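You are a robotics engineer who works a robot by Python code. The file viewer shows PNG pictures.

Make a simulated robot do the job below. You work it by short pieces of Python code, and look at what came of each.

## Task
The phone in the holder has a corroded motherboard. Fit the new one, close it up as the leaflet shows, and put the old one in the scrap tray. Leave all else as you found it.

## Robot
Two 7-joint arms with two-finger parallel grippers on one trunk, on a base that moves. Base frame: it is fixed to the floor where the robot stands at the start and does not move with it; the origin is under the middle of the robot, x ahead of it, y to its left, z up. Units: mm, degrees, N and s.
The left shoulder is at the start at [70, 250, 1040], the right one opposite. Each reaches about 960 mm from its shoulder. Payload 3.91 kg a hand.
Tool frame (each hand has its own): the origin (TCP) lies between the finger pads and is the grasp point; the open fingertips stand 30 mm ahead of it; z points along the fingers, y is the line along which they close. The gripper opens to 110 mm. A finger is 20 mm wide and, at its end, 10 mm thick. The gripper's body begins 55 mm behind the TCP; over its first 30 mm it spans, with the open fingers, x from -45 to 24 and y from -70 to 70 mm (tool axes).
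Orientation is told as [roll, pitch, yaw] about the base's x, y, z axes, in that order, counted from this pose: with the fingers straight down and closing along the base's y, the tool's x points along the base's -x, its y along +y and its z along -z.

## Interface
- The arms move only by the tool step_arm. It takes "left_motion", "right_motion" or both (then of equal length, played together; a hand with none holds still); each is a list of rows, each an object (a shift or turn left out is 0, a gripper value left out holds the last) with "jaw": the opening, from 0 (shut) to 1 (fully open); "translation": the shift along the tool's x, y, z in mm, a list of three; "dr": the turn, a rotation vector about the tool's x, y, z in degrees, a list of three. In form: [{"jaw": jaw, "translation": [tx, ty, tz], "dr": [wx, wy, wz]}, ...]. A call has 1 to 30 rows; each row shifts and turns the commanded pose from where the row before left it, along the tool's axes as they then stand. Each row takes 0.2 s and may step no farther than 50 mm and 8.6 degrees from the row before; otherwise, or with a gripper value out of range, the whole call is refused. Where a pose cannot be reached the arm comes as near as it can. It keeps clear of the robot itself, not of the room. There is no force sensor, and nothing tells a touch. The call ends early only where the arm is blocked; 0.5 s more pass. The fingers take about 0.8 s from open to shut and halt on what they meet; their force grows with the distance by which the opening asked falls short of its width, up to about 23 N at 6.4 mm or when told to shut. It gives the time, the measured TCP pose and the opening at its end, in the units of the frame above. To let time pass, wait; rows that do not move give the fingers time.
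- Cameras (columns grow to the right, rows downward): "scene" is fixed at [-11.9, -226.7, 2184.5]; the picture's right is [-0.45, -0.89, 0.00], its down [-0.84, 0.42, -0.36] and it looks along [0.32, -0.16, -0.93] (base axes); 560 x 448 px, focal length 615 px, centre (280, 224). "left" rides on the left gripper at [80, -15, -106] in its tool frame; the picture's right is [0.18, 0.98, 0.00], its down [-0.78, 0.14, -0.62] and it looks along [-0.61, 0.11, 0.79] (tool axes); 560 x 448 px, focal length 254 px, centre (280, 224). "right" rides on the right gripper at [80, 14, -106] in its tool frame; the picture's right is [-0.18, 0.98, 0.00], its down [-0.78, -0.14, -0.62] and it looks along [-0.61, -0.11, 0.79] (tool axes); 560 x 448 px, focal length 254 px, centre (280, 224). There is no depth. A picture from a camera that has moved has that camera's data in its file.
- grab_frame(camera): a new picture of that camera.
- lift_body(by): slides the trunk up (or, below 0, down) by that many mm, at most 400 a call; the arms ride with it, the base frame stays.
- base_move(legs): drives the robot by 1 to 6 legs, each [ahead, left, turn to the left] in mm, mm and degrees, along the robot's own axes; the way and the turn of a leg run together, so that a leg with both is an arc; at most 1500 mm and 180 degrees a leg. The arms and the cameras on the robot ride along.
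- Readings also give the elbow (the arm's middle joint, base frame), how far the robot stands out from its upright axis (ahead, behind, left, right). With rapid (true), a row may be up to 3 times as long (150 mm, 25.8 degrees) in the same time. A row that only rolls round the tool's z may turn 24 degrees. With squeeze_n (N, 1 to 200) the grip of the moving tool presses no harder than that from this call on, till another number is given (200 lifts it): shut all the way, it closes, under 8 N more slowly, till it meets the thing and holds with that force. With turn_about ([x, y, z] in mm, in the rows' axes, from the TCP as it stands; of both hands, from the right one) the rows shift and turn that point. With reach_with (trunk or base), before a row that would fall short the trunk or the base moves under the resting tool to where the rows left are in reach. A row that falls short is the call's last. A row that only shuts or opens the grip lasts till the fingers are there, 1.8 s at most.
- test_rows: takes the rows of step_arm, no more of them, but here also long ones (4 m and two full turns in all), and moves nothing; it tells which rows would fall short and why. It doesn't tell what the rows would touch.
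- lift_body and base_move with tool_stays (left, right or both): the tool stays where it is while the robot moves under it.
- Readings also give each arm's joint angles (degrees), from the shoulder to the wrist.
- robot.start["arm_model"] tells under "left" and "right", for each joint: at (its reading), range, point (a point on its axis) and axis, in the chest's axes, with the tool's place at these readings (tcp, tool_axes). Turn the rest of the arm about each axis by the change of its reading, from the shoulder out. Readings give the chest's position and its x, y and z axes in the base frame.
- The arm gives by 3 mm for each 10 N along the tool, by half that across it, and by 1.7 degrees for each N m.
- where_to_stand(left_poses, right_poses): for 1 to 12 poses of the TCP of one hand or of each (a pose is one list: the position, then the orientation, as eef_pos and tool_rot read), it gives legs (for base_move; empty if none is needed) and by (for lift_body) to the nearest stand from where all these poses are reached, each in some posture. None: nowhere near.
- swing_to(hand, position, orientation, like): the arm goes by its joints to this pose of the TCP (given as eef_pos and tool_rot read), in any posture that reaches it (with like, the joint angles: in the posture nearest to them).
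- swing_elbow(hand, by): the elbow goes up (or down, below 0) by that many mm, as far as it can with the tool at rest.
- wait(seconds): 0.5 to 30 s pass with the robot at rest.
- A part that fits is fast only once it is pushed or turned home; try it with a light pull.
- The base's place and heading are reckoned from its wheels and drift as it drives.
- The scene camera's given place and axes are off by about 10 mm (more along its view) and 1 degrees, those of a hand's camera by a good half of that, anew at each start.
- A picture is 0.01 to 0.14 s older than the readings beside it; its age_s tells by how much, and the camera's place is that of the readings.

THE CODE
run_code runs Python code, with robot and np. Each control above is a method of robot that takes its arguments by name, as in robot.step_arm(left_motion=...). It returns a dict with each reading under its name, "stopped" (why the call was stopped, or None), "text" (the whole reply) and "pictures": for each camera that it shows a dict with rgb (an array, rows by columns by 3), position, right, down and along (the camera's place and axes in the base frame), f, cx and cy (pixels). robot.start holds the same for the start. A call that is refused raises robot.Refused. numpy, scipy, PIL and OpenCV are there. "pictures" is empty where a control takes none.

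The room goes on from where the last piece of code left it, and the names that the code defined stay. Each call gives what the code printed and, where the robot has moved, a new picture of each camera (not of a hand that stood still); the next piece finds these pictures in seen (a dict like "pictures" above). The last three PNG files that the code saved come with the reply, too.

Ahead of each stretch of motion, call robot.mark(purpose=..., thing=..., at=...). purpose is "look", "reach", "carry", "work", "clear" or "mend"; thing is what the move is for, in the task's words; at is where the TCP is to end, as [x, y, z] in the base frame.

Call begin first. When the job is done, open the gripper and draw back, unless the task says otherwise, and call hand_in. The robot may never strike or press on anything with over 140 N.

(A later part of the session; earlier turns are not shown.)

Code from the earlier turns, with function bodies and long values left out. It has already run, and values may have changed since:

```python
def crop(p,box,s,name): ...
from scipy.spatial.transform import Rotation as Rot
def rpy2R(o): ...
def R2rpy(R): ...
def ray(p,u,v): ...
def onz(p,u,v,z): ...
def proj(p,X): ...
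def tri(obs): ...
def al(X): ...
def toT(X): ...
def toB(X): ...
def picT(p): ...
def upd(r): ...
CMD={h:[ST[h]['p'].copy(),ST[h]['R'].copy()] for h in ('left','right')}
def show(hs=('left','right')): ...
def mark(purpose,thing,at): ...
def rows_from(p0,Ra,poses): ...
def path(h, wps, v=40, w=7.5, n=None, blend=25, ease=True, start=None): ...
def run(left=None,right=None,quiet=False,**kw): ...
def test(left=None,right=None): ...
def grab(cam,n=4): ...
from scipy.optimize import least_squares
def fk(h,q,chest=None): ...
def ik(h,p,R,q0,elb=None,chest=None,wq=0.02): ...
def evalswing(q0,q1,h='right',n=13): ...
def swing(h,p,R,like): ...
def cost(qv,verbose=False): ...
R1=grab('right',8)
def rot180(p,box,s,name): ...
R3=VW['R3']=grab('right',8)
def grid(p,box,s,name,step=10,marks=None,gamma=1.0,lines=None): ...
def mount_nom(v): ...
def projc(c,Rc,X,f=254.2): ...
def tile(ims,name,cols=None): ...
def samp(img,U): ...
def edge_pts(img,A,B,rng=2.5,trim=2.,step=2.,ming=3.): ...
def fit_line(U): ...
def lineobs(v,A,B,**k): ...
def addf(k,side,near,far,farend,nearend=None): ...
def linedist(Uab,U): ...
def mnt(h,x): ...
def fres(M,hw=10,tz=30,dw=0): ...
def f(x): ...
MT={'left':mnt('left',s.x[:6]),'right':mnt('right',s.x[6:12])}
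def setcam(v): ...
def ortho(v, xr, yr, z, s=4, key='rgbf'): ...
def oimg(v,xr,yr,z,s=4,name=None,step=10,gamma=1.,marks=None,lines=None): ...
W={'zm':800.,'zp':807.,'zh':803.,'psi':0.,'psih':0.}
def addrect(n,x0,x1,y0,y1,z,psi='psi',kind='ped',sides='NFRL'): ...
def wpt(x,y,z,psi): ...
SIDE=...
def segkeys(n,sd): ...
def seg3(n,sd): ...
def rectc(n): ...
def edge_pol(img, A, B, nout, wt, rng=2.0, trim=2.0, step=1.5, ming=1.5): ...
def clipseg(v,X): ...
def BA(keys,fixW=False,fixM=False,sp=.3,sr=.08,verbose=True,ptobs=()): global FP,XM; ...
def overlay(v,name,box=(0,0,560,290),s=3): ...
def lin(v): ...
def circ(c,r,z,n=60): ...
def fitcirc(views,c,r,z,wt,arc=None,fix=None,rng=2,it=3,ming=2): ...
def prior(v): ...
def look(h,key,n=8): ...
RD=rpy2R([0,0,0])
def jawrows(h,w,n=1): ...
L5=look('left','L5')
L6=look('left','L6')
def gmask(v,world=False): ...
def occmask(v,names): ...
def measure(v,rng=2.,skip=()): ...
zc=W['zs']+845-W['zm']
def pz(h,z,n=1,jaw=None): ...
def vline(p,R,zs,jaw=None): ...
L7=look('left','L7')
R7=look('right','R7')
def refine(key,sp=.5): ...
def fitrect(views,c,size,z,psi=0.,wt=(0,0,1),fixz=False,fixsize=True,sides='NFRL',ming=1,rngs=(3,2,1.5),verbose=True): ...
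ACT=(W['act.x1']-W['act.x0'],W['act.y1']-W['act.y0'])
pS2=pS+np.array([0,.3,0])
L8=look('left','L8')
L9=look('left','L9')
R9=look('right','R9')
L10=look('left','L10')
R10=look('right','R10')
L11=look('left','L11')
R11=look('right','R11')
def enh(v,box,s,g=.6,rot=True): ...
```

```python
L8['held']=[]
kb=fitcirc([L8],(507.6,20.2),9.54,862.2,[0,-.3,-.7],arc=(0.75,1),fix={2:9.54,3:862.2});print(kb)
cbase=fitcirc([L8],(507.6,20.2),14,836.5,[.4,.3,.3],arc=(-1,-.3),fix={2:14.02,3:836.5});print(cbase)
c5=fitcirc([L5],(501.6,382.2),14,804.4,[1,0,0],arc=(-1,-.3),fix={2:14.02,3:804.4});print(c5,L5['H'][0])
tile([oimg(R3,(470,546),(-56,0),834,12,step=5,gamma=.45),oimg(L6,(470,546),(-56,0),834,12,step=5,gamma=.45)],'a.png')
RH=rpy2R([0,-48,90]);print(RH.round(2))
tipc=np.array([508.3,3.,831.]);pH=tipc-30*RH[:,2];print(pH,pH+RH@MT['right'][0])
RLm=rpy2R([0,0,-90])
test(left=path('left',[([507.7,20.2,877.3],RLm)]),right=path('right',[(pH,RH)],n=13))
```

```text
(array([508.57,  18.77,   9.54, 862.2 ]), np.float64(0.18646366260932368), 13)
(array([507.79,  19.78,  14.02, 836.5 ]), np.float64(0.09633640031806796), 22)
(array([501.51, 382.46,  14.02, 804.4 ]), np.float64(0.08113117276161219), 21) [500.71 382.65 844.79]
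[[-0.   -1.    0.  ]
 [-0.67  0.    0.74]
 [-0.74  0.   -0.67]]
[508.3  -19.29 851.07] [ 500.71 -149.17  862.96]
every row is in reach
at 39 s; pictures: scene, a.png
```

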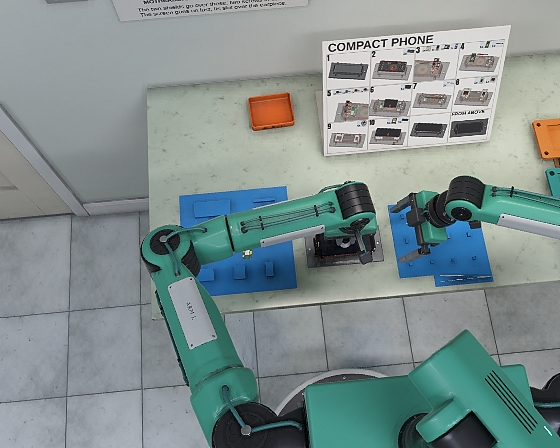

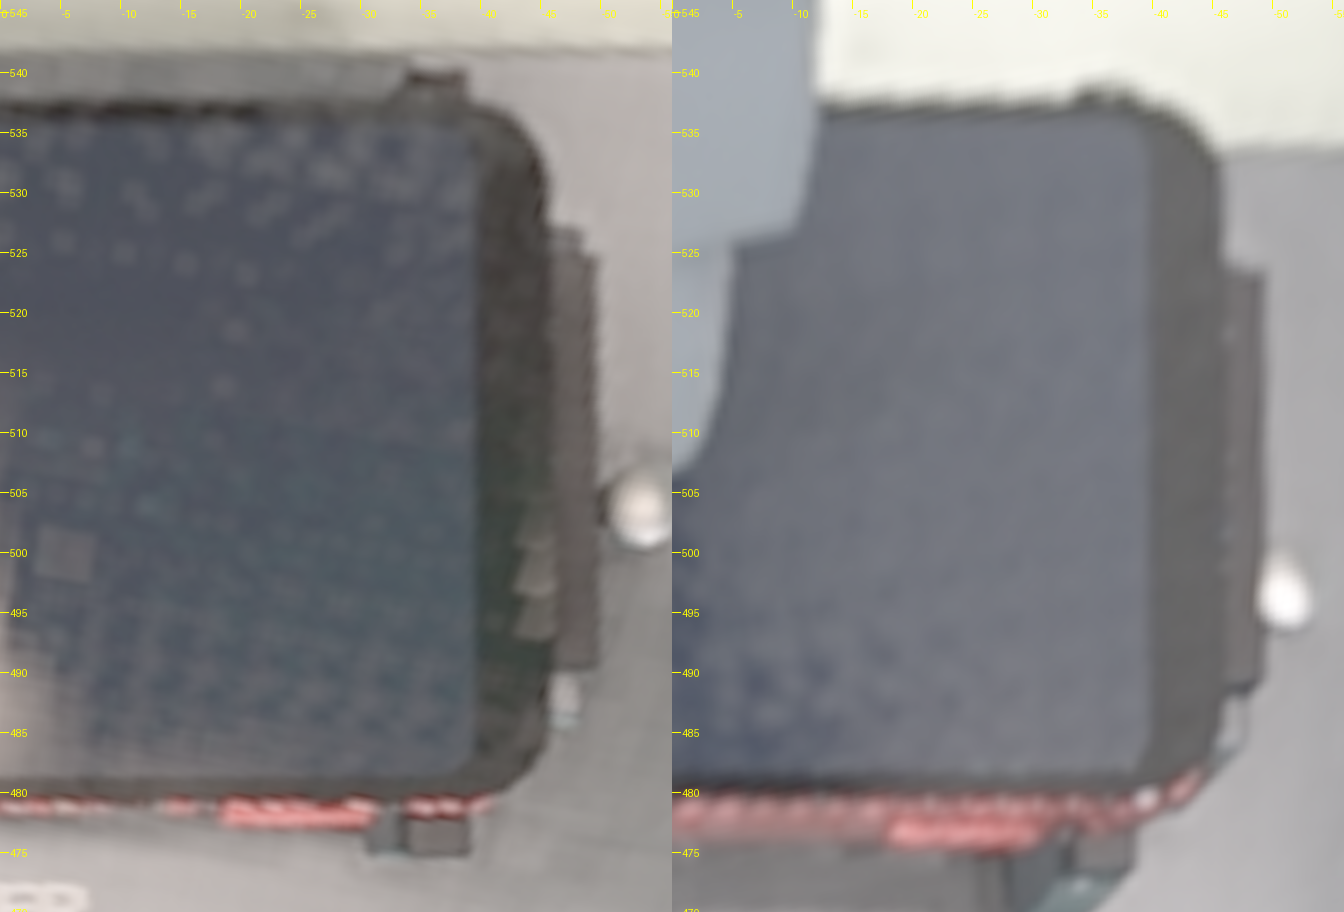

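```python
pK=np.array([508.3,19.8,877.0])
pl=vline(pS2,RD,[876.8])+[(np.array([508.,20.1,876.8]),RD,36)]
pl+=[(np.array([508.,20.1,876.8]),rpy2R([0,0,-a]),None) for a in (15,37,59,78,90)]+[(pK,RLm,None)]
pr=path('right',[(pH+[0,-28,22],RH,82)],n=len(pl))
mark('reach','phone frame, to hold it down',pH)
run(left=pl,right=pr)
run(left=[(pK,RLm,None)]*4,right=path('right',[(pH,RH,72)],v=12,n=4))
L12=look('left','L12');R12=look('right','R12');L12['occ']=R12['occ']=['phone']
refine('L12');refine('R12');print(L12['H'][0],R12['H'][0])
grid(L12,(130,40,430,280),4,'a.png',gamma=.6);grid(R12,(130,60,430,290),4,'b.png',gamma=.6)
```

```text
left p [507.68  20.43 876.6 ] rpy [  0.1   0.2 -89.9] w 35.4 err [-0.62  0.63 -0.4 ] [ 0.2 -0.1  0.1] q [ 78.  22. -94. 104.  77. -84.  -6.] e [ 441.  381. 1112.]
right p [507.78 -47.59 873.5 ] rpy [ -0.3 -47.9  90.4] w 82.4 err [-0.52 -0.3   0.43] [-0.1  -0.2   0.18] q [ 63.  45. -85. 110.  94. -41. -38.] e [ 335. -513. 1055.]
chest [   6.77    3.58 1189.8 ] t 41.2
left p [507.68  20.43 876.5 ] rpy [  0.1   0.  -89.8] w 35.4 err [-0.62  0.63 -0.5 ] [ 0.  -0.1  0.2] q [ 78.  22. -94. 104.  77. -84.  -6.] e [ 441.  381. 1112.]
right p [508.45 -19.89 850.7 ] rpy [ -0.2 -47.9  90.3] w 71.9 err [ 0.15 -0.6  -0.37] [-0.1  -0.13  0.15] q [ 62.  41. -87. 108.  91. -39. -36.] e [ 352. -495. 1042.]
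chest [   6.87    4.15 1189.2 ] t 42.3
L12 3 rms 0.67 [-0.66 -0.63 -0.16 -0.03  0.03  0.06]
R12 9 rms 1.36 [-0.07 -0.5   0.49 -0.29  0.1   0.07]
[507.58  19.59 876.38] [507.85 -20.83 851.5 ]
at 42 s; pictures: scene, right, left, a.png, b.png
```

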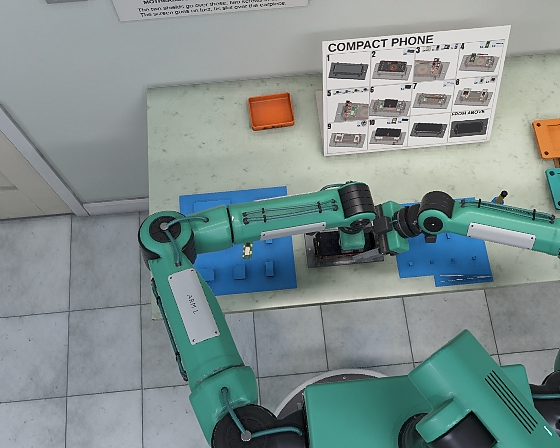

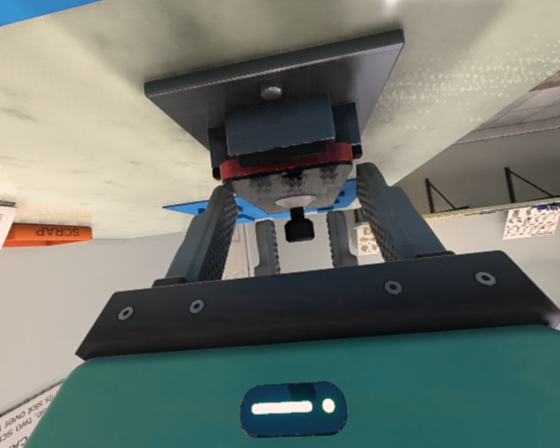

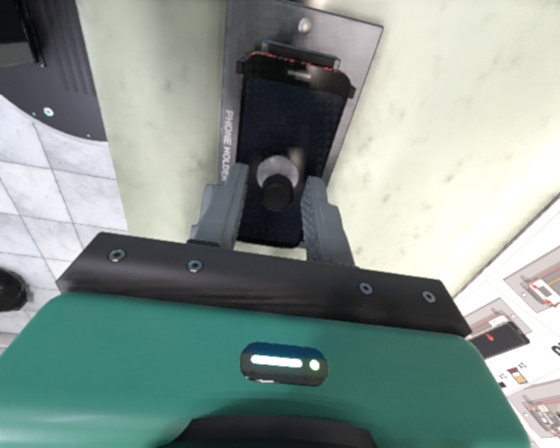

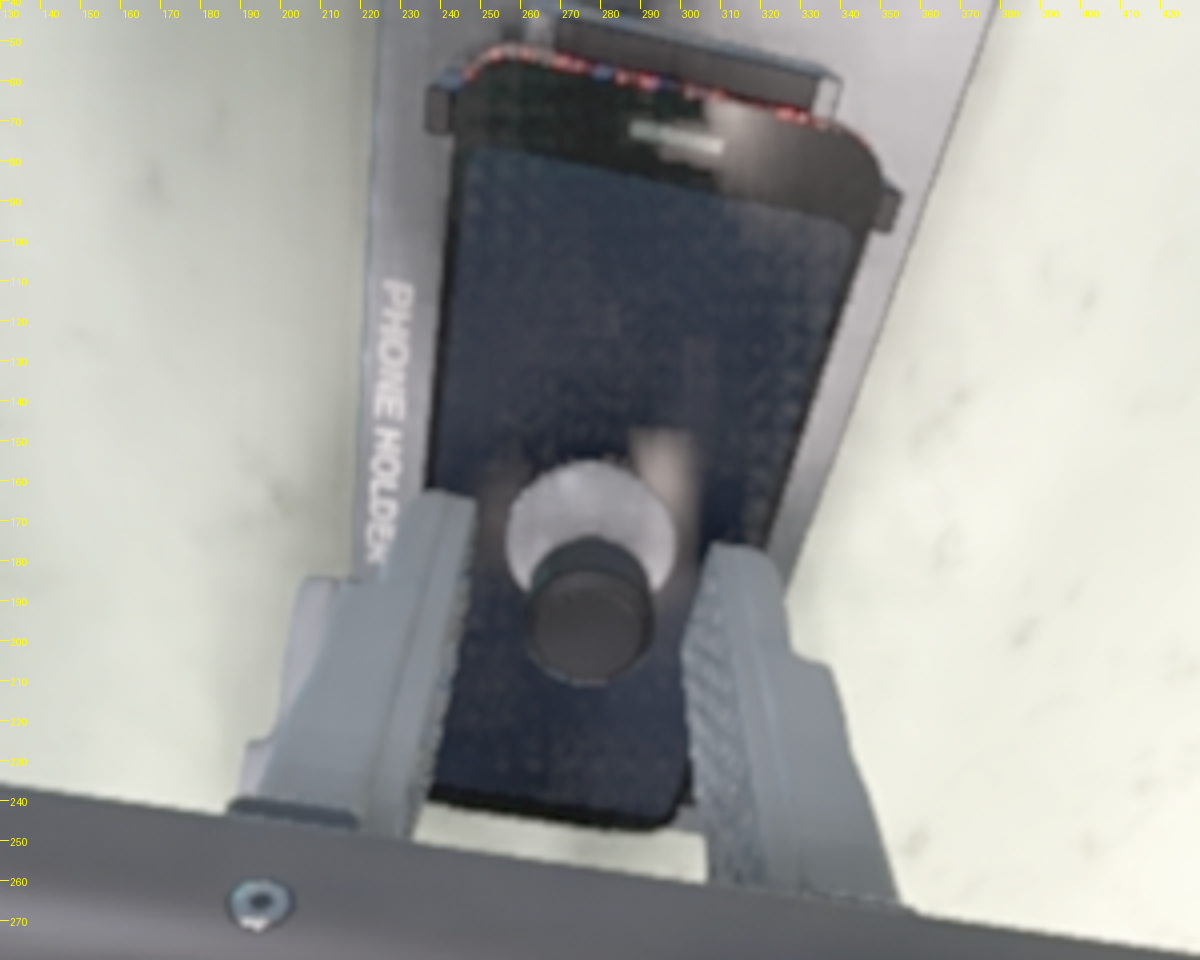

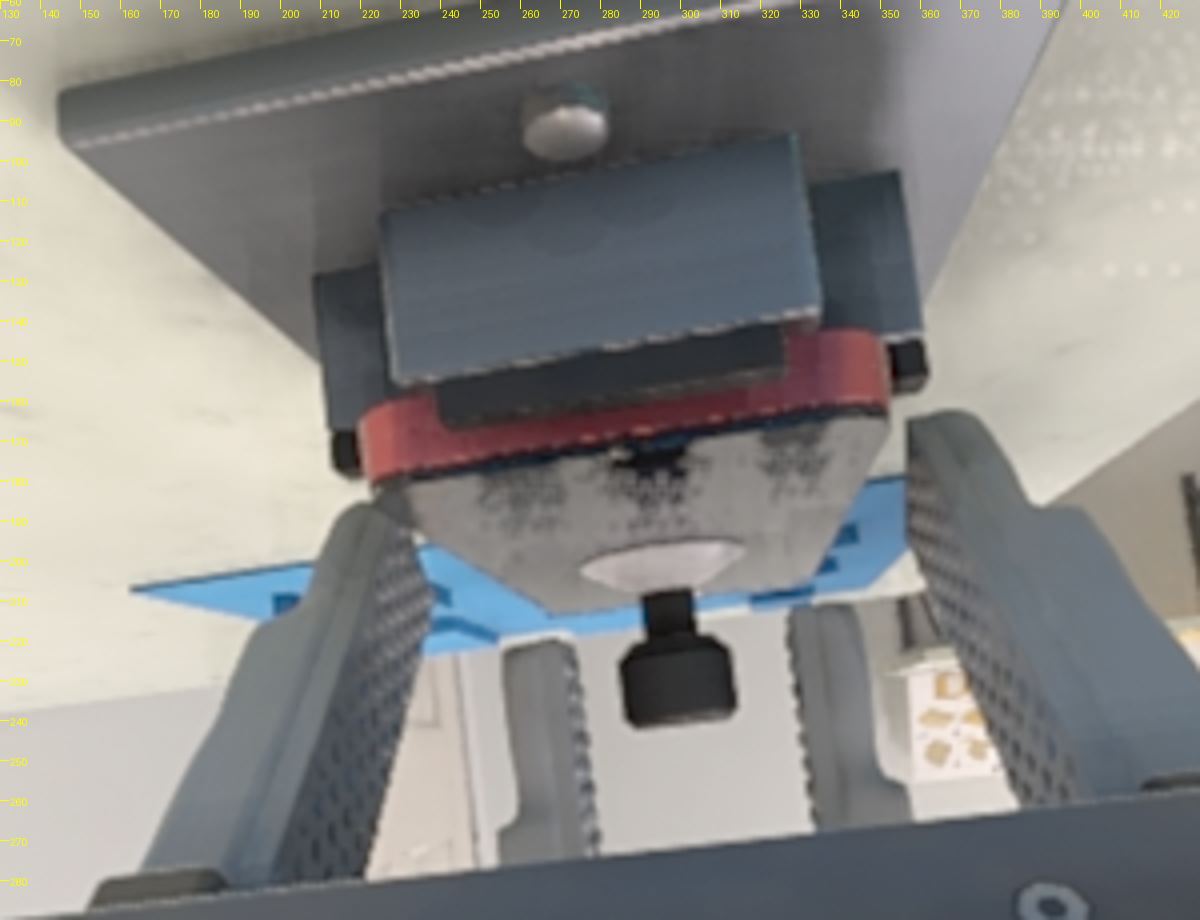

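```python
mark('work','screen, pulled off with the suction cup',pK+[0,0,7])
run(left=[(pK,RLm,0)],right=[(pH,RH,0)])
L13=look('left','L13');R13=look('right','R13')
pHd=pH+[0,0,-1.2]
run(left=vline(pK,RLm,[877,878.5,880,881.5,883,884.5]),right=[(pHd,RH,None)]*6)
L14=look('left','L14');R14=look('right','R14')
grid(L14,(130,40,430,280),4,'a.png',gamma=.6);tile([grid(v,(190,110,400,290),4,None,gamma=.6) for v in (R13,R14)],'b.png')
```

```text
left p [508.07  20.26 876.6 ] rpy [  0.1   0.1 -89.8] w 18.6 err [-0.23  0.46 -0.4 ] [ 0.1 -0.1  0.2] q [ 78.  22. -94. 104.  77. -84.  -6.] e [ 441.  381. 1112.]
right p [508.69 -20.23 851.  ] rpy [ -0.  -47.9  90.2] w 58.9 err [ 0.39 -0.94 -0.07] [-0.1 -0.   0.2] q [ 62.  41. -87. 108.  91. -39. -36.] e [ 352. -495. 1042.]
chest [   7.03    4.   1189.2 ] t 43.3
left p [507.57  18.78 880.8 ] rpy [  0.2   0.3 -89.9] w 18.6 err [-0.73 -1.02 -3.7 ] [ 0.3 -0.2  0.1] q [ 78.  22. -94. 104.  77. -85.  -6.] e [ 440.  380. 1111.]
right p [507.87 -20.33 853.3 ] rpy [ -0.1 -48.6  90.2] w 58.9 err [-0.43 -1.04  3.43] [ 0.6  -0.07  0.13] q [ 62.  41. -87. 108.  92. -39. -37.] e [ 349. -493. 1043.]
chest [   7.1     3.81 1189.2 ] t 44.7
at 45 s; pictures: scene, right, left, a.png, b.png
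```

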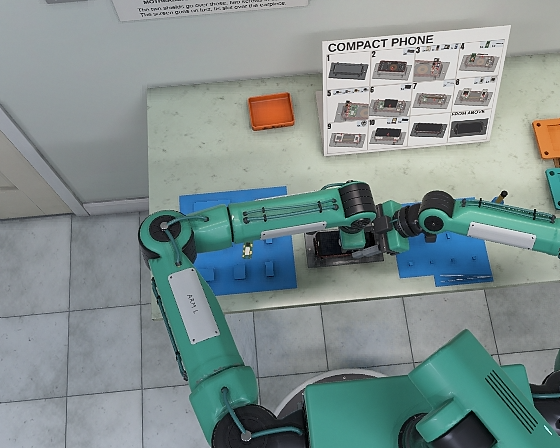

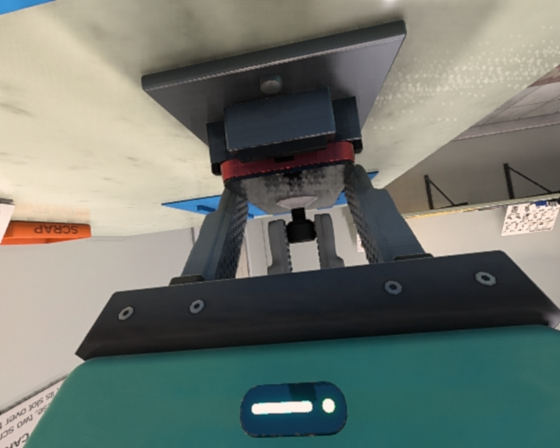

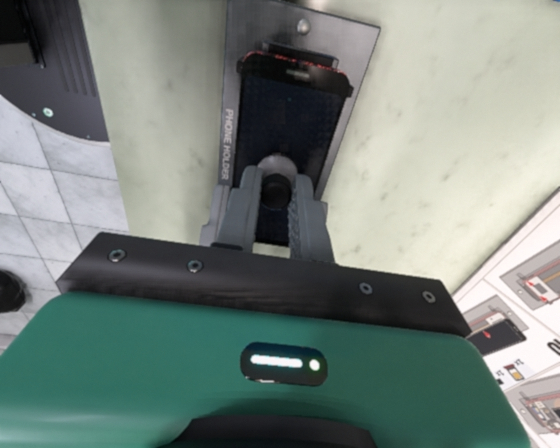

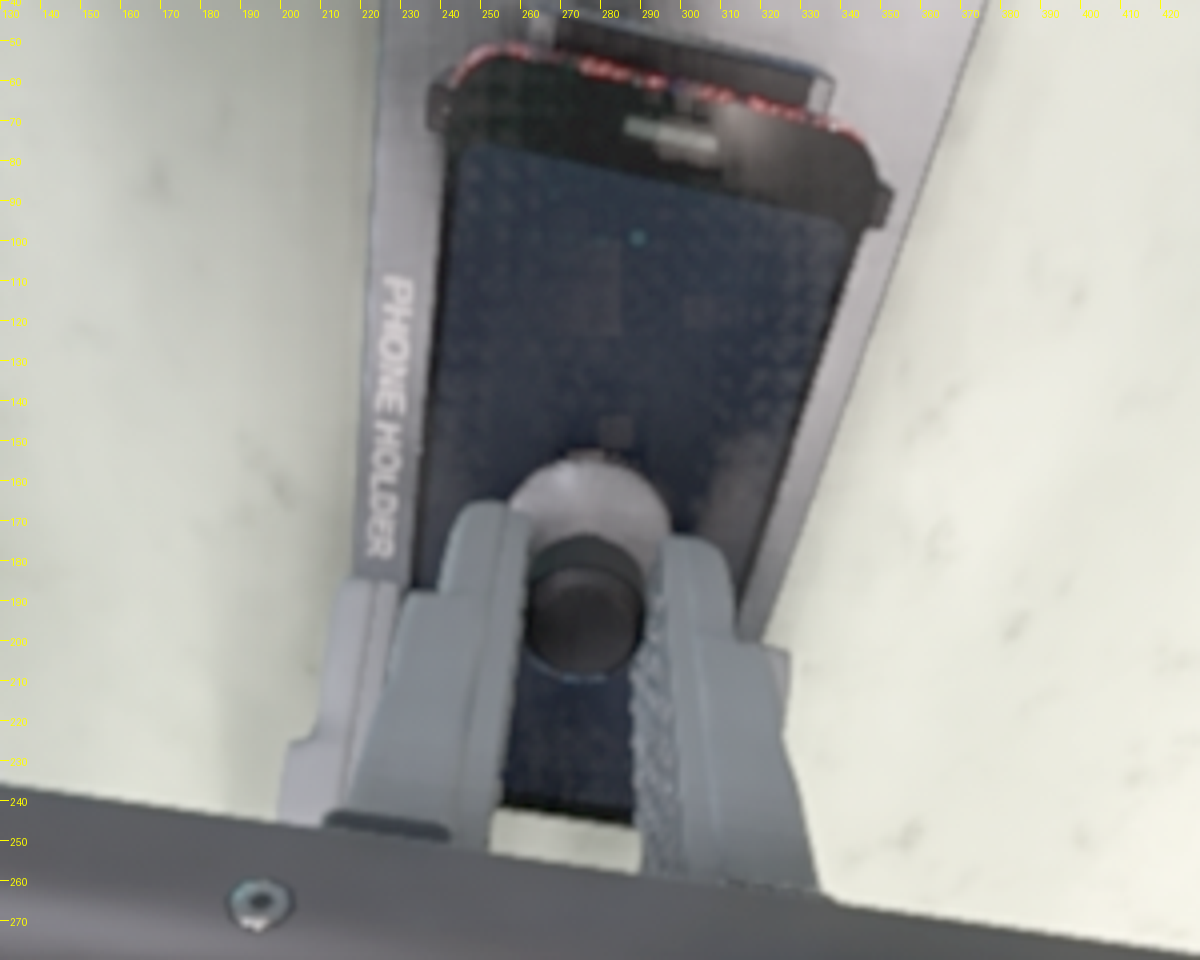

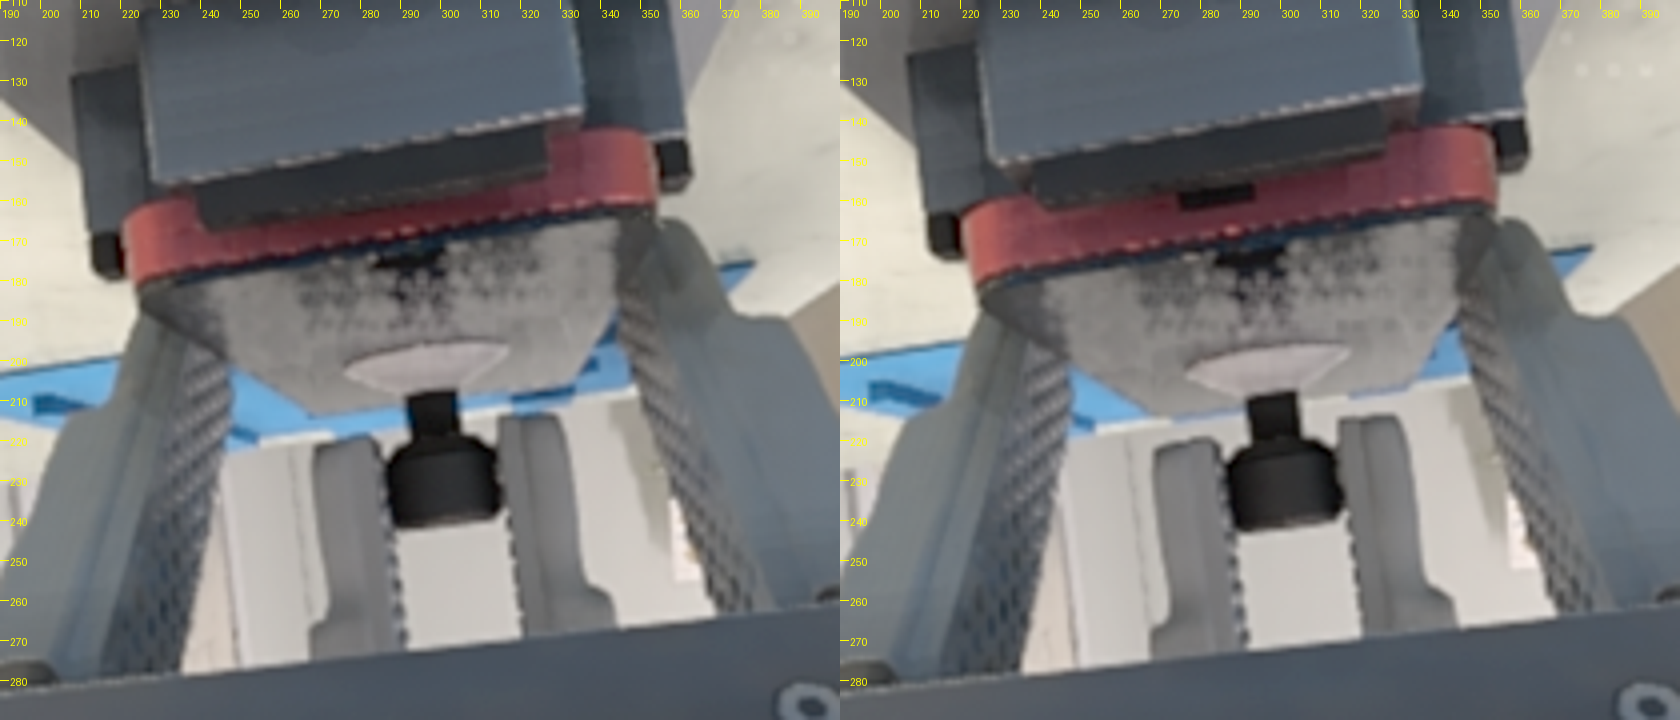

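```python
run(right=vline(pH,RH,[pH[2]-2.5,pH[2]-3.8,pH[2]-5.2]))
L15=look('left','L15');R15=look('right','R15');show()
tile([grid(v,(190,110,400,290),4,None,gamma=.6) for v in (R14,R15)],'b.png')
```

```text
right p [507.65 -20.31 853.  ] rpy [ -0.  -48.9  90.3] w 58.9 err [-0.65 -1.02  7.13] [0.9 0.  0.3] q [ 62.  41. -87. 107.  92. -39. -38.] e [ 349. -493. 1040.]
chest [   6.77    4.11 1189.3 ] t 45.7
left p [507.94  20.32 880.7 ] rpy [  0.2   0.4 -89.7] w 18.6 err [-0.36  0.52 -3.8 ] [ 0.4 -0.2  0.3] q [ 78.  22. -94. 104.  77. -85.  -6.] e [ 440.  380. 1111.]
right p [507.65 -20.31 853.  ] rpy [ -0.  -48.9  90.3] w 58.9 err [-0.65 -1.02  7.13] [0.9 0.  0.3] q [ 62.  41. -87. 107.  92. -39. -38.] e [ 349. -493. 1040.]
chest [   6.77    4.11 1189.3 ] t 45.7
at 46 s; pictures: scene, b.png
```

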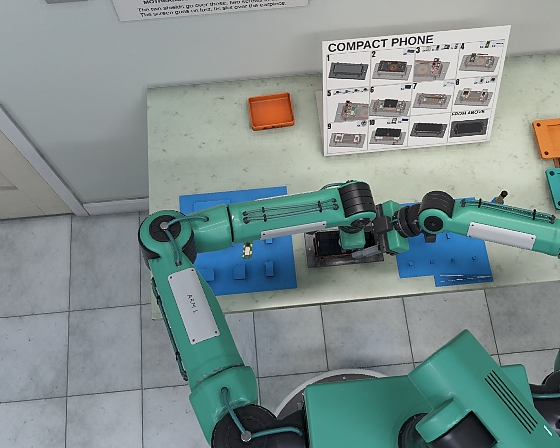

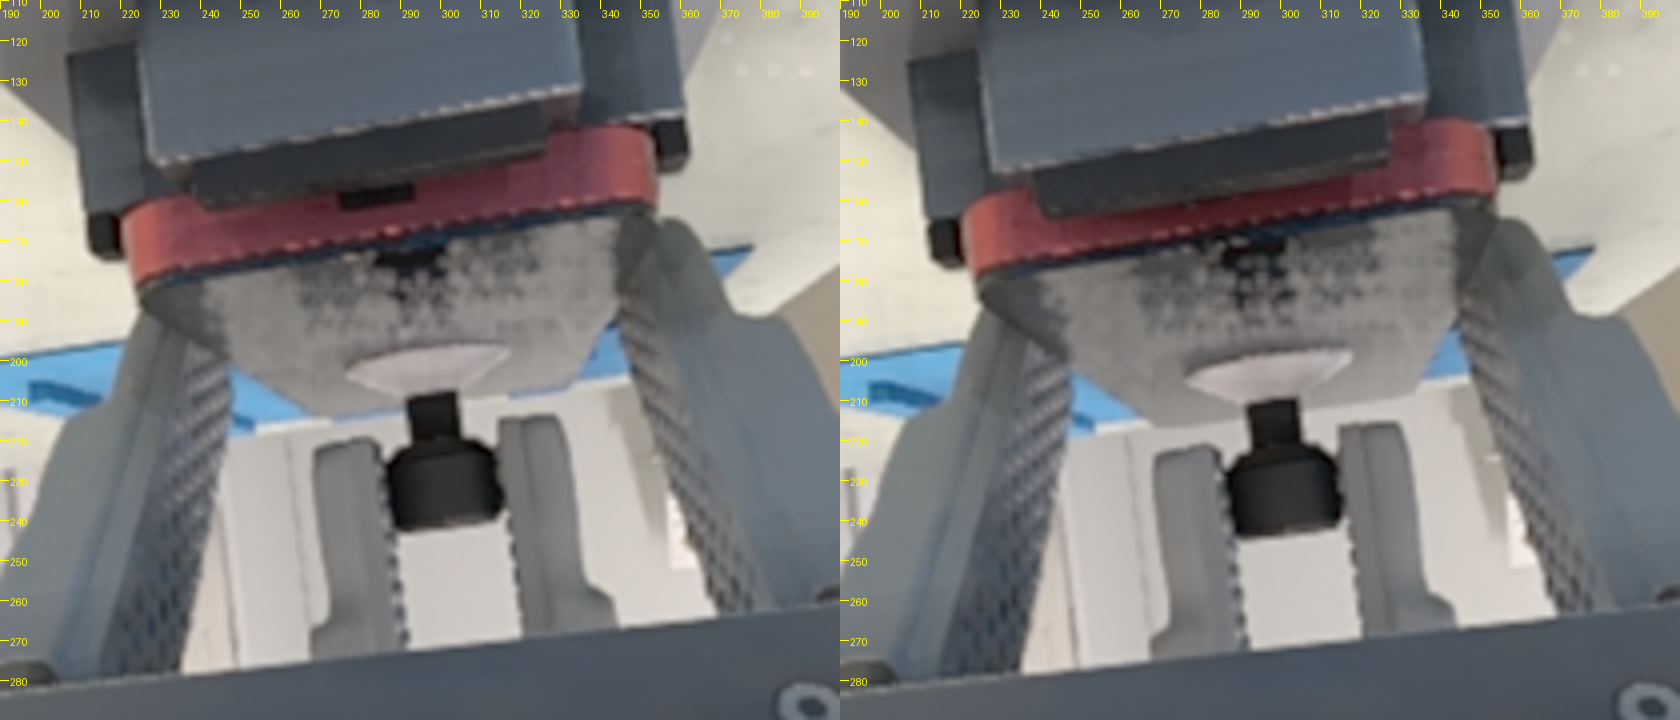

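```python
run(right=vline(pH,RH,[pH[2]-6.4,pH[2]-7.6,pH[2]-8.8]))
L16=look('left','L16');R16=look('right','R16');show(['left'])
tile([grid(v,(190,110,400,290),4,None,gamma=.6) for v in (R15,R16)],'b.png')
```

```text
right p [508.01 -19.85 850.8 ] rpy [ -0.1 -48.9  90.2] w 59.4 err [-0.29 -0.56  8.53] [ 0.9  -0.06  0.13] q [ 61.  41. -87. 107.  92. -38. -38.] e [ 349. -494. 1040.]
chest [   4.86    3.8  1189.8 ] t 46.8
left p [508.03  20.36 878.5 ] rpy [  0.2   0.4 -89.7] w 18.6 err [-0.27  0.56 -6.  ] [ 0.4 -0.2  0.3] q [ 78.  22. -94. 104.  77. -85.  -6.] e [ 442.  383. 1114.]
chest [   4.86    3.8  1189.8 ] t 46.8
at 47 s; pictures: scene, b.png
```

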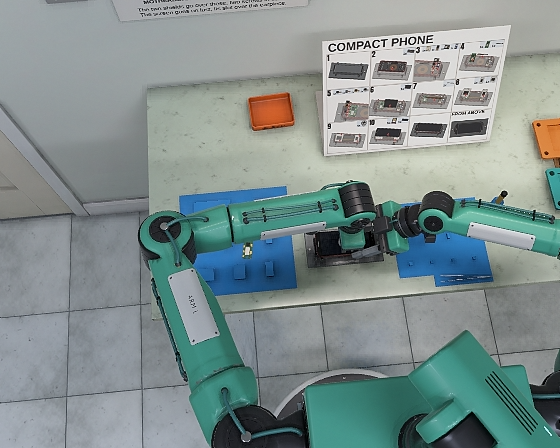

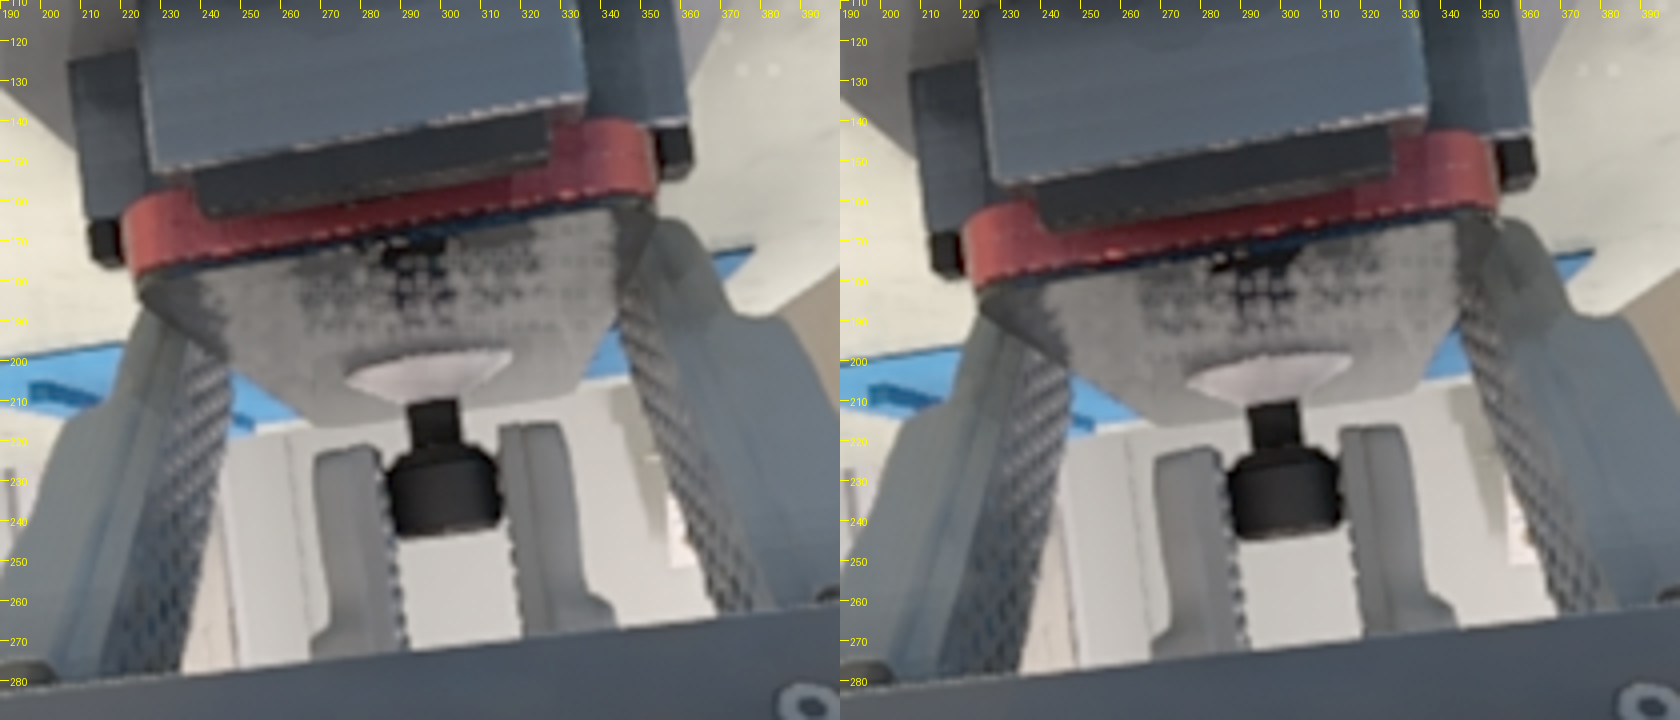

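```python
run(left=vline(pK,RLm,[885,885.5,886]),right=vline(pH,RH,[pH[2]-9.7,pH[2]-10.6,pH[2]-11.5]))
L17=look('left','L17');R17=look('right','R17')
tile([grid(v,(190,110,400,290),4,None,gamma=.6) for v in (R16,R17)],'b.png')
```

```text
left p [506.65  19.5  884.5 ] rpy [  0.4   0.3 -89.8] w 18.6 err [-1.65 -0.3  -1.5 ] [ 0.3 -0.4  0.2] q [ 78.  22. -94. 104.  77. -85.  -6.] e [ 444.  386. 1113.]
right p [508.11 -20.13 850.4 ] rpy [ -0.3 -48.9  90.6] w 59.4 err [-0.19 -0.84 10.83] [ 0.9  -0.19  0.38] q [ 61.  41. -87. 107.  92. -38. -38.] e [ 347. -492. 1039.]
chest [   4.93    3.62 1190.8 ] t 47.7
at 48 s; pictures: scene, left, b.png
```

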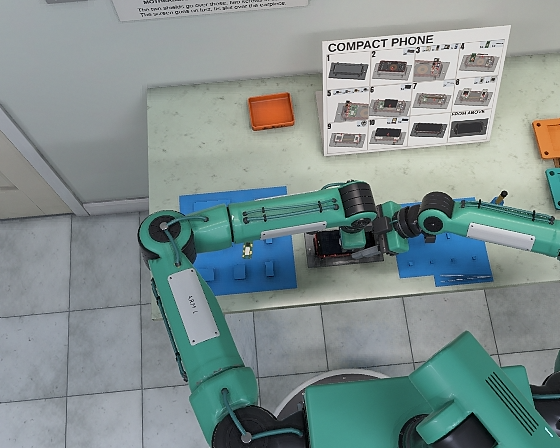

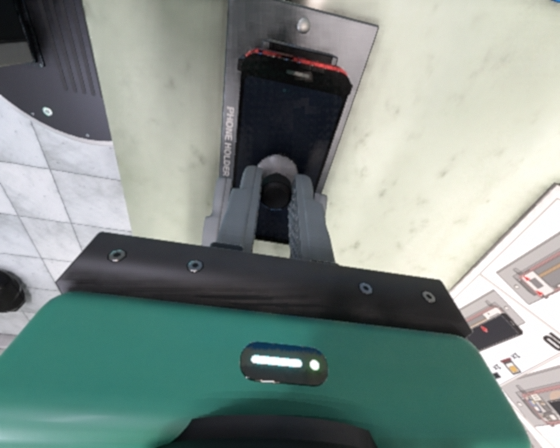

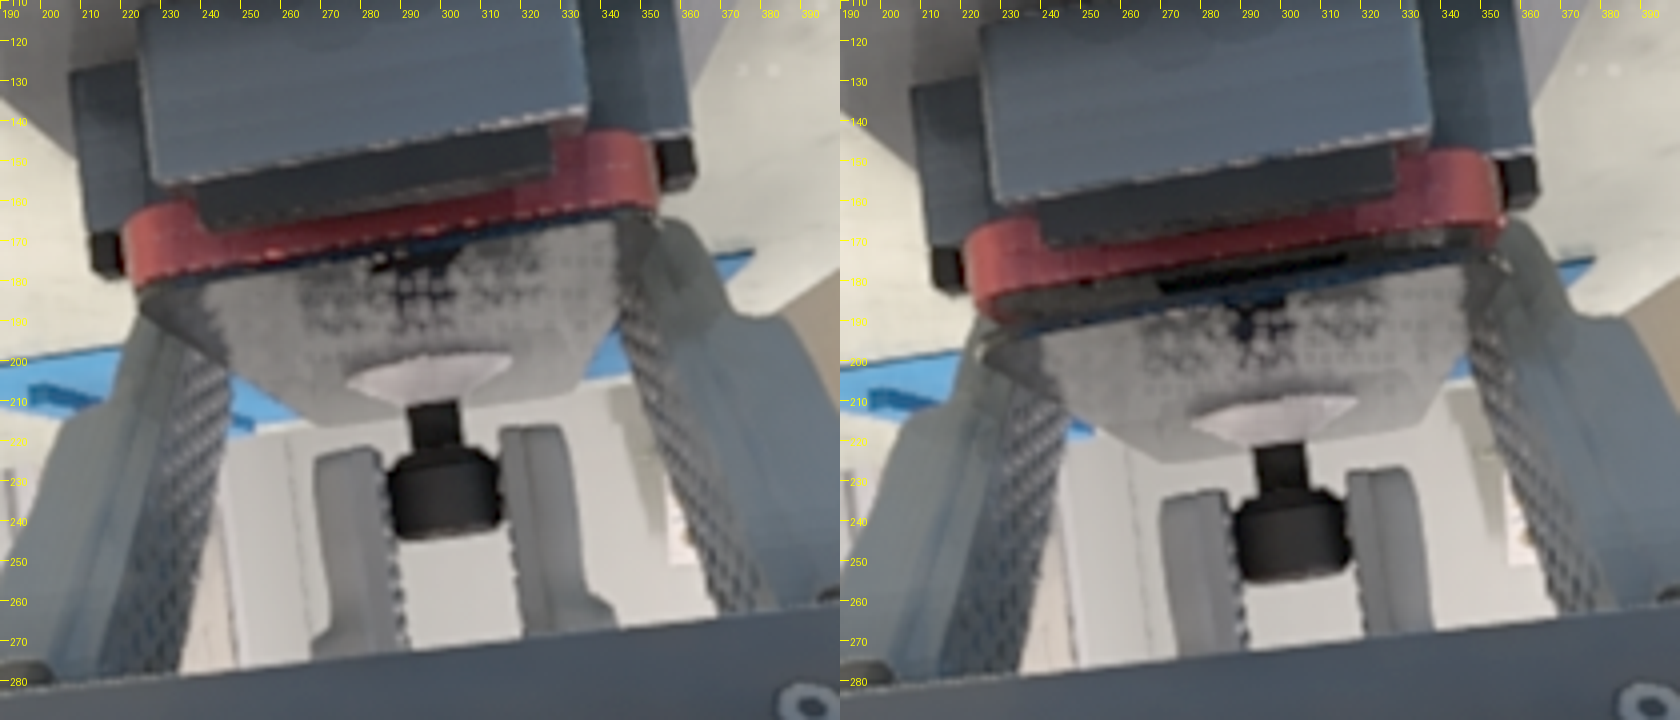

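```python
mark('carry','screen, to its pedestal',[634,324,862])
run(right=vline(pH,RH,[pH[2]-7,pH[2]-3,pH[2]-.8])+[(pH+[0,0,-.8],RH,80)])
pc=rectc('Phou');print(pc)
pP=np.array([pc[0],pc[1],W['zp']+41.6+2+9])
pl=path('left',[(pK+[0,2,28],RLm),(pK+[5,60,32],RLm),(pP+[0,-10,25],RLm),(pP,RLm)],v=35,blend=15)
pR5=np.array([545,5,888.]);RR5=rpy2R([0,0,0])
pr=[(CMD['right'][0],RH,None)]*2+path('right',[(pH+[0,-20,35],RH,100),([520,-30,905],rpy2R([0,-15,45]),110),(pR5,RR5)],v=40,w=8)
print(len(pl),len(pr));test(left=pl+[pl[-1]]*(len(pr)-len(pl)),right=pr)
run(left=pl,right=pr)
L18=look('left','L18');R18=look('right','R18');refine('R18')
oimg(R18,(470,546),(-56,92),832,11,'a.png',step=5,gamma=.7)
```

```text
right p [507.93 -19.66 848.7 ] rpy [  0.2 -48.1  89.6] w 79.6 err [-0.37 -0.37 -1.57] [ 0.1   0.13 -0.25] q [ 62.  41. -87. 107.  91. -39. -36.] e [ 350. -492. 1041.]
chest [   6.34    3.3  1189.4 ] t 48.8
[633.62 324.46 810.92]
12 17
every row is in reach
left p [632.26 324.25 864.  ] rpy [  0.    0.1 -89.8] w 18.6 err [-1.35 -0.21  0.48] [0.1 0.  0.2] q [ 78.  49. -92.  89.  82. -79. -49.] e [ 342.  545. 1131.]
right p [544.43   4.92 888.  ] rpy [0. 0. 0.] w 110.0 err [-0.57 -0.08  0.  ] [ 0. -0. -0.] q [ 76.  18. -88.  97.  76. -89.  78.] e [ 443. -354. 1091.]
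chest [   6.27    5.42 1188.7 ] t 53.3
R18 19 rms 0.47 [-0.41  0.97 -1.09 -0.    0.15  0.06]
at 53 s; pictures: scene, right, left, a.png
```

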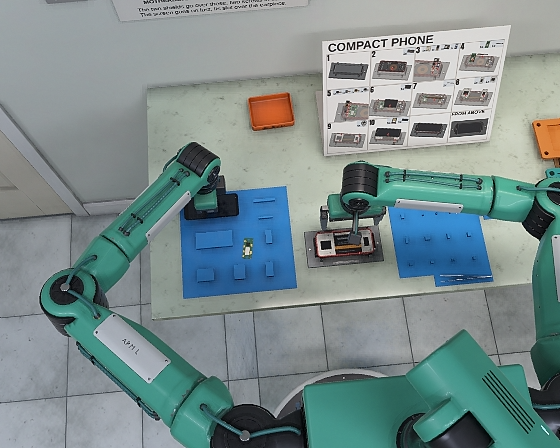

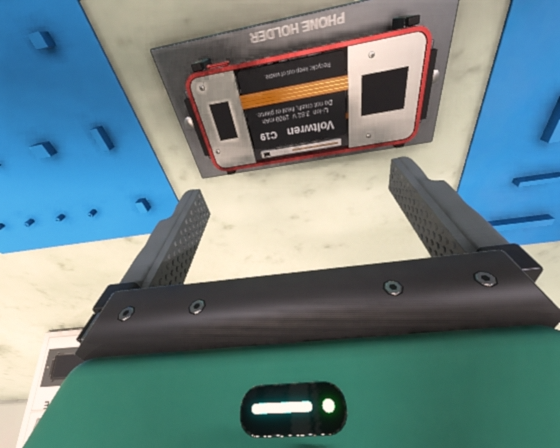

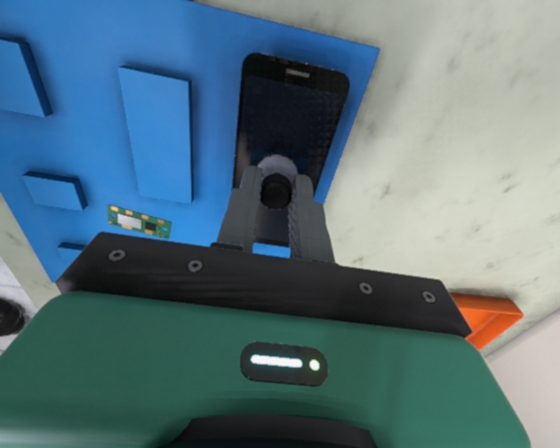

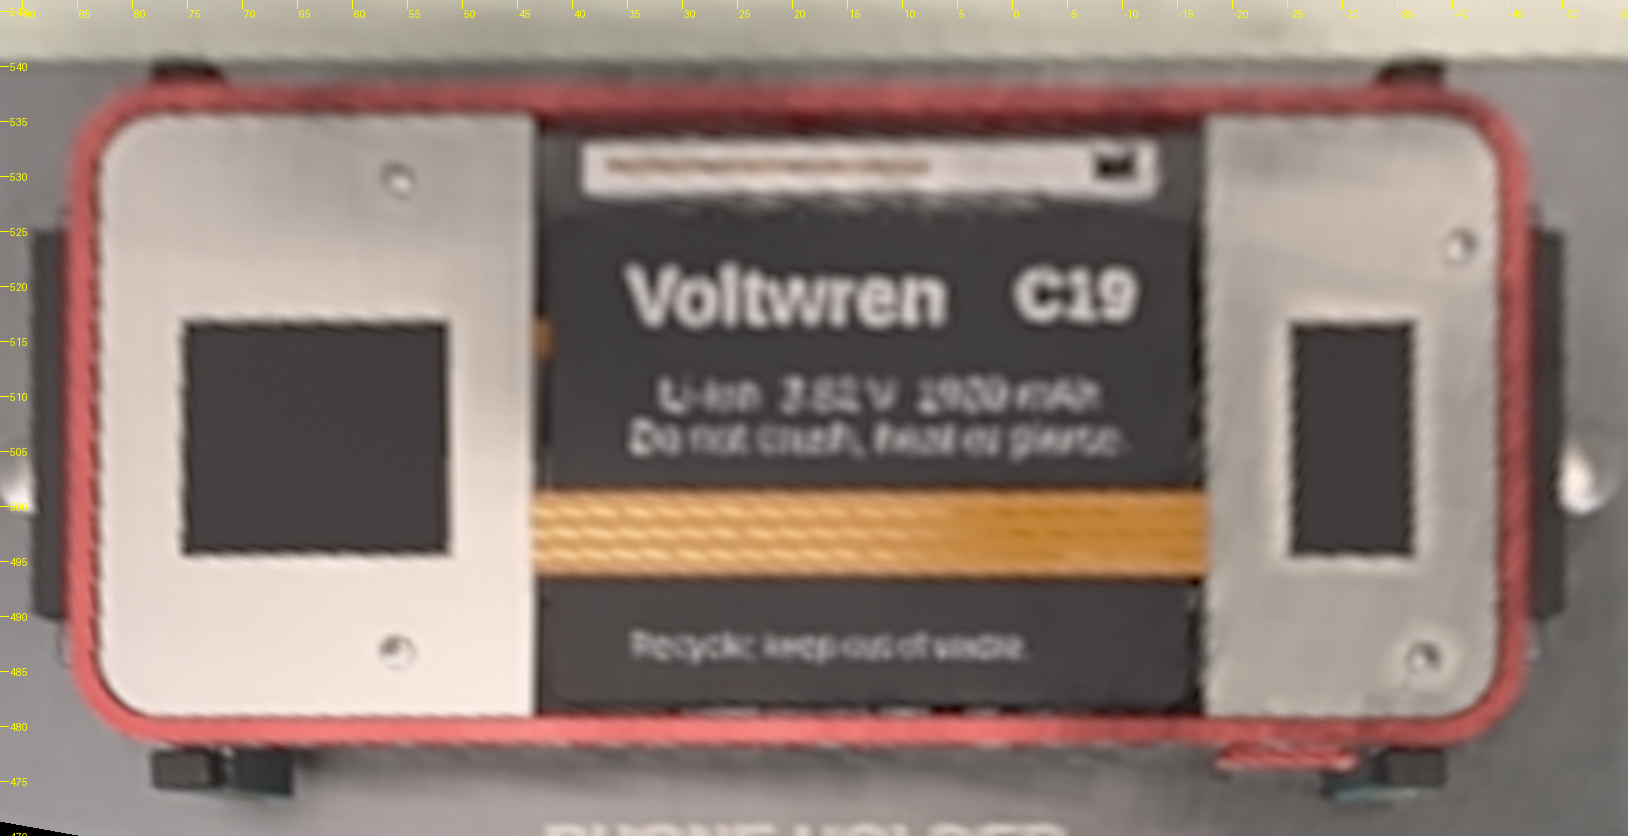

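```python
def fitrect6(views,c,size,rv=(0,0,0),wt=(0,0,1),sides='NFRL',ming=1,rngs=(4,2.5,1.5),pri=(.01,)*6,verbose=True,draw=None):
    x=np.r_[c,rv].astype(float)
    def corners(x):
        R=Rot.from_rotvec(x[3:],degrees=True).as_matrix()
        cs={'N':[(-1,-1),(-1,1)],'F':[(1,-1),(1,1)],'R':[(-1,-1),(1,-1)],'L':[(-1,1),(1,1)]}
        return {k:np.array([R@np.array([a*size[0]/2,b*size[1]/2,0])+x[:3] for a,b in c_]) for k,c_ in cs.items()}
    x0=x.copy()
    for rg_ in rngs:
        ob=[];C=corners(x)
        for v in views:
            m=gmask(v)
            for sd in sides:
                cs=clipseg(v,C[sd])
                if cs is None: continue
                A,B,Xm=cs;o3=np.r_[SIDE[sd][2],0];U=edge_pol(lin(v),A,B,proj(v,Xm+o3*.5)-proj(v,Xm),wt,rng=rg_,ming=ming,trim=3)
                U=U[m[U[:,1].astype(int),U[:,0].astype(int)]==0]
                if len(U)>=4:
                    o=fit_line(U)
                    if o is not None and o[2]>=max(4,.5*len(U)): ob.append((v,sd,o[0]))
        def f(y):
            C=corners(y);return np.r_[np.concatenate([linedist(proj(v,C[sd]),U) for v,sd,U in ob]),(y-x0)*np.array(pri)]
        s_=least_squares(f,x,loss='soft_l1',f_scale=.3);x=s_.x
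    if verbose: print('rect',x,'rms',np.sqrt(np.mean(s_.fun[:-6]**2)).round(2),''.join(o[1] for o in ob))
    if draw:
        v=views[0];C=corners(x);U=np.vstack([proj(v,c_) for c_ in C.values()]);b=(int(max(U[:,0].min()-20,0)),int(max(U[:,1].min()-20,0)),int(min(U[:,0].max()+20,560)),int(min(U[:,1].max()+20,448)))
        grid(v,b,min(1400/(b[2]-b[0]),1000/(b[3]-b[1])),draw,gamma=.6,lines=[proj(v,c_) for c_ in C.values()],marks=[u for o in ob if o[0] is v for u in o[2]])
    return x
L18['held']=[[[x,y,41] for x in(-70,70) for y in(-32,32)]];refine('L18');L18['held']=[]
print(L18['H'][0])
x18=fitrect6([L18],L18['H'][0]+[0,-2,-41.6],ACT,(2,0,0),pri=(.01,.01,.5,.01,.2,.01),draw='a.png')
```

```text
L18 11 rms 0.36 [-0.29  0.04  0.12  0.02  0.04  0.02]
[632.96 324.65 864.18]
rect [633.17 323.15 822.33   0.01   0.37   0.25] rms 0.08 NFL
at 53 s; pictures: a.png
```

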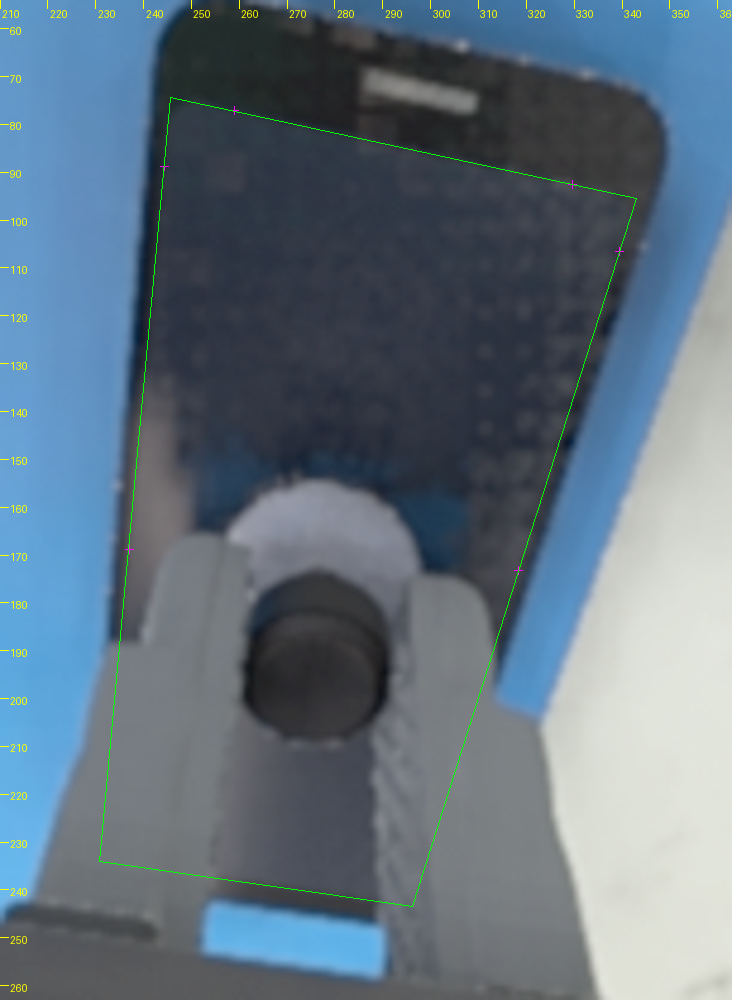

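```python
def tilt(p,R,piv,axis,angs,dz=0,jaw=None):
    out=[]
    for a in angs:
        Q=Rot.from_rotvec(np.array(axis,float)*a,degrees=True).as_matrix();out.append((piv+Q@(p-piv)+[0,0,dz],Q@R,jaw))
    return out
pP0=np.array([pP[0]+.4,pP[1],853.6])
run(left=vline(pP0,RLm,[859,856,854.5,853.6]))
L19=look('left','L19');L19['held']=[[[x,y,41] for x in(-70,70) for y in(-32,32)]];refine('L19');L19['held']=[];print(L19['H'][0])
x19=fitrect6([L19],L19['H'][0]+[0,-2,-41.6],ACT,(0,0,0),pri=(.01,.01,.5,.01,.2,.01))
mark('work','suction cup, peeled off the screen',pP0+[-7,0,2])
piv=np.array([pP0[0]-14,pP0[1],pP0[2]-41.6])
run(left=tilt(pP0,RLm,piv,[0,-1,0],[2,4,6]))
L20=look('left','L20');L20['held']=[[[x,y,41] for x in(-70,70) for y in(-32,32)]];refine('L20');L20['held']=[];print(L20['H'][0])
tile([grid(v,(200,40,380,270),4.5,None,gamma=.6) for v in (L19,L20)],'b.png')
```

```text
left p [633.5  324.94 855.9 ] rpy [  0.    0.  -89.8] w 18.6 err [-0.52  0.48  2.3 ] [0.  0.  0.2] q [ 77.  49. -92.  89.  82. -78. -49.] e [ 342.  543. 1125.]
chest [   6.05    5.44 1188.8 ] t 54.4
L19 9 rms 0.35 [-0.64 -0.05  0.55  0.04  0.02  0.04]
[633.55 324.54 854.99]
rect [633.73 322.98 813.13  -0.75   0.36   0.24] rms 0.08 NFL
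left p [629.24 324.59 856.7 ] rpy [  6.   -0.3 -89.9] w 18.6 err [-0.35  0.13  1.86] [-0.3 -0.   0.1] q [ 78.  52. -93.  94.  77. -73. -46.] e [ 328.  554. 1131.]
chest [   6.43    4.73 1189.  ] t 55.4
L20 7 rms 0.38 [-0.66 -0.47  0.89 -0.02  0.04 -0.  ]
[629.32 324.39 856.47]
at 55 s; pictures: scene, left, b.png
```

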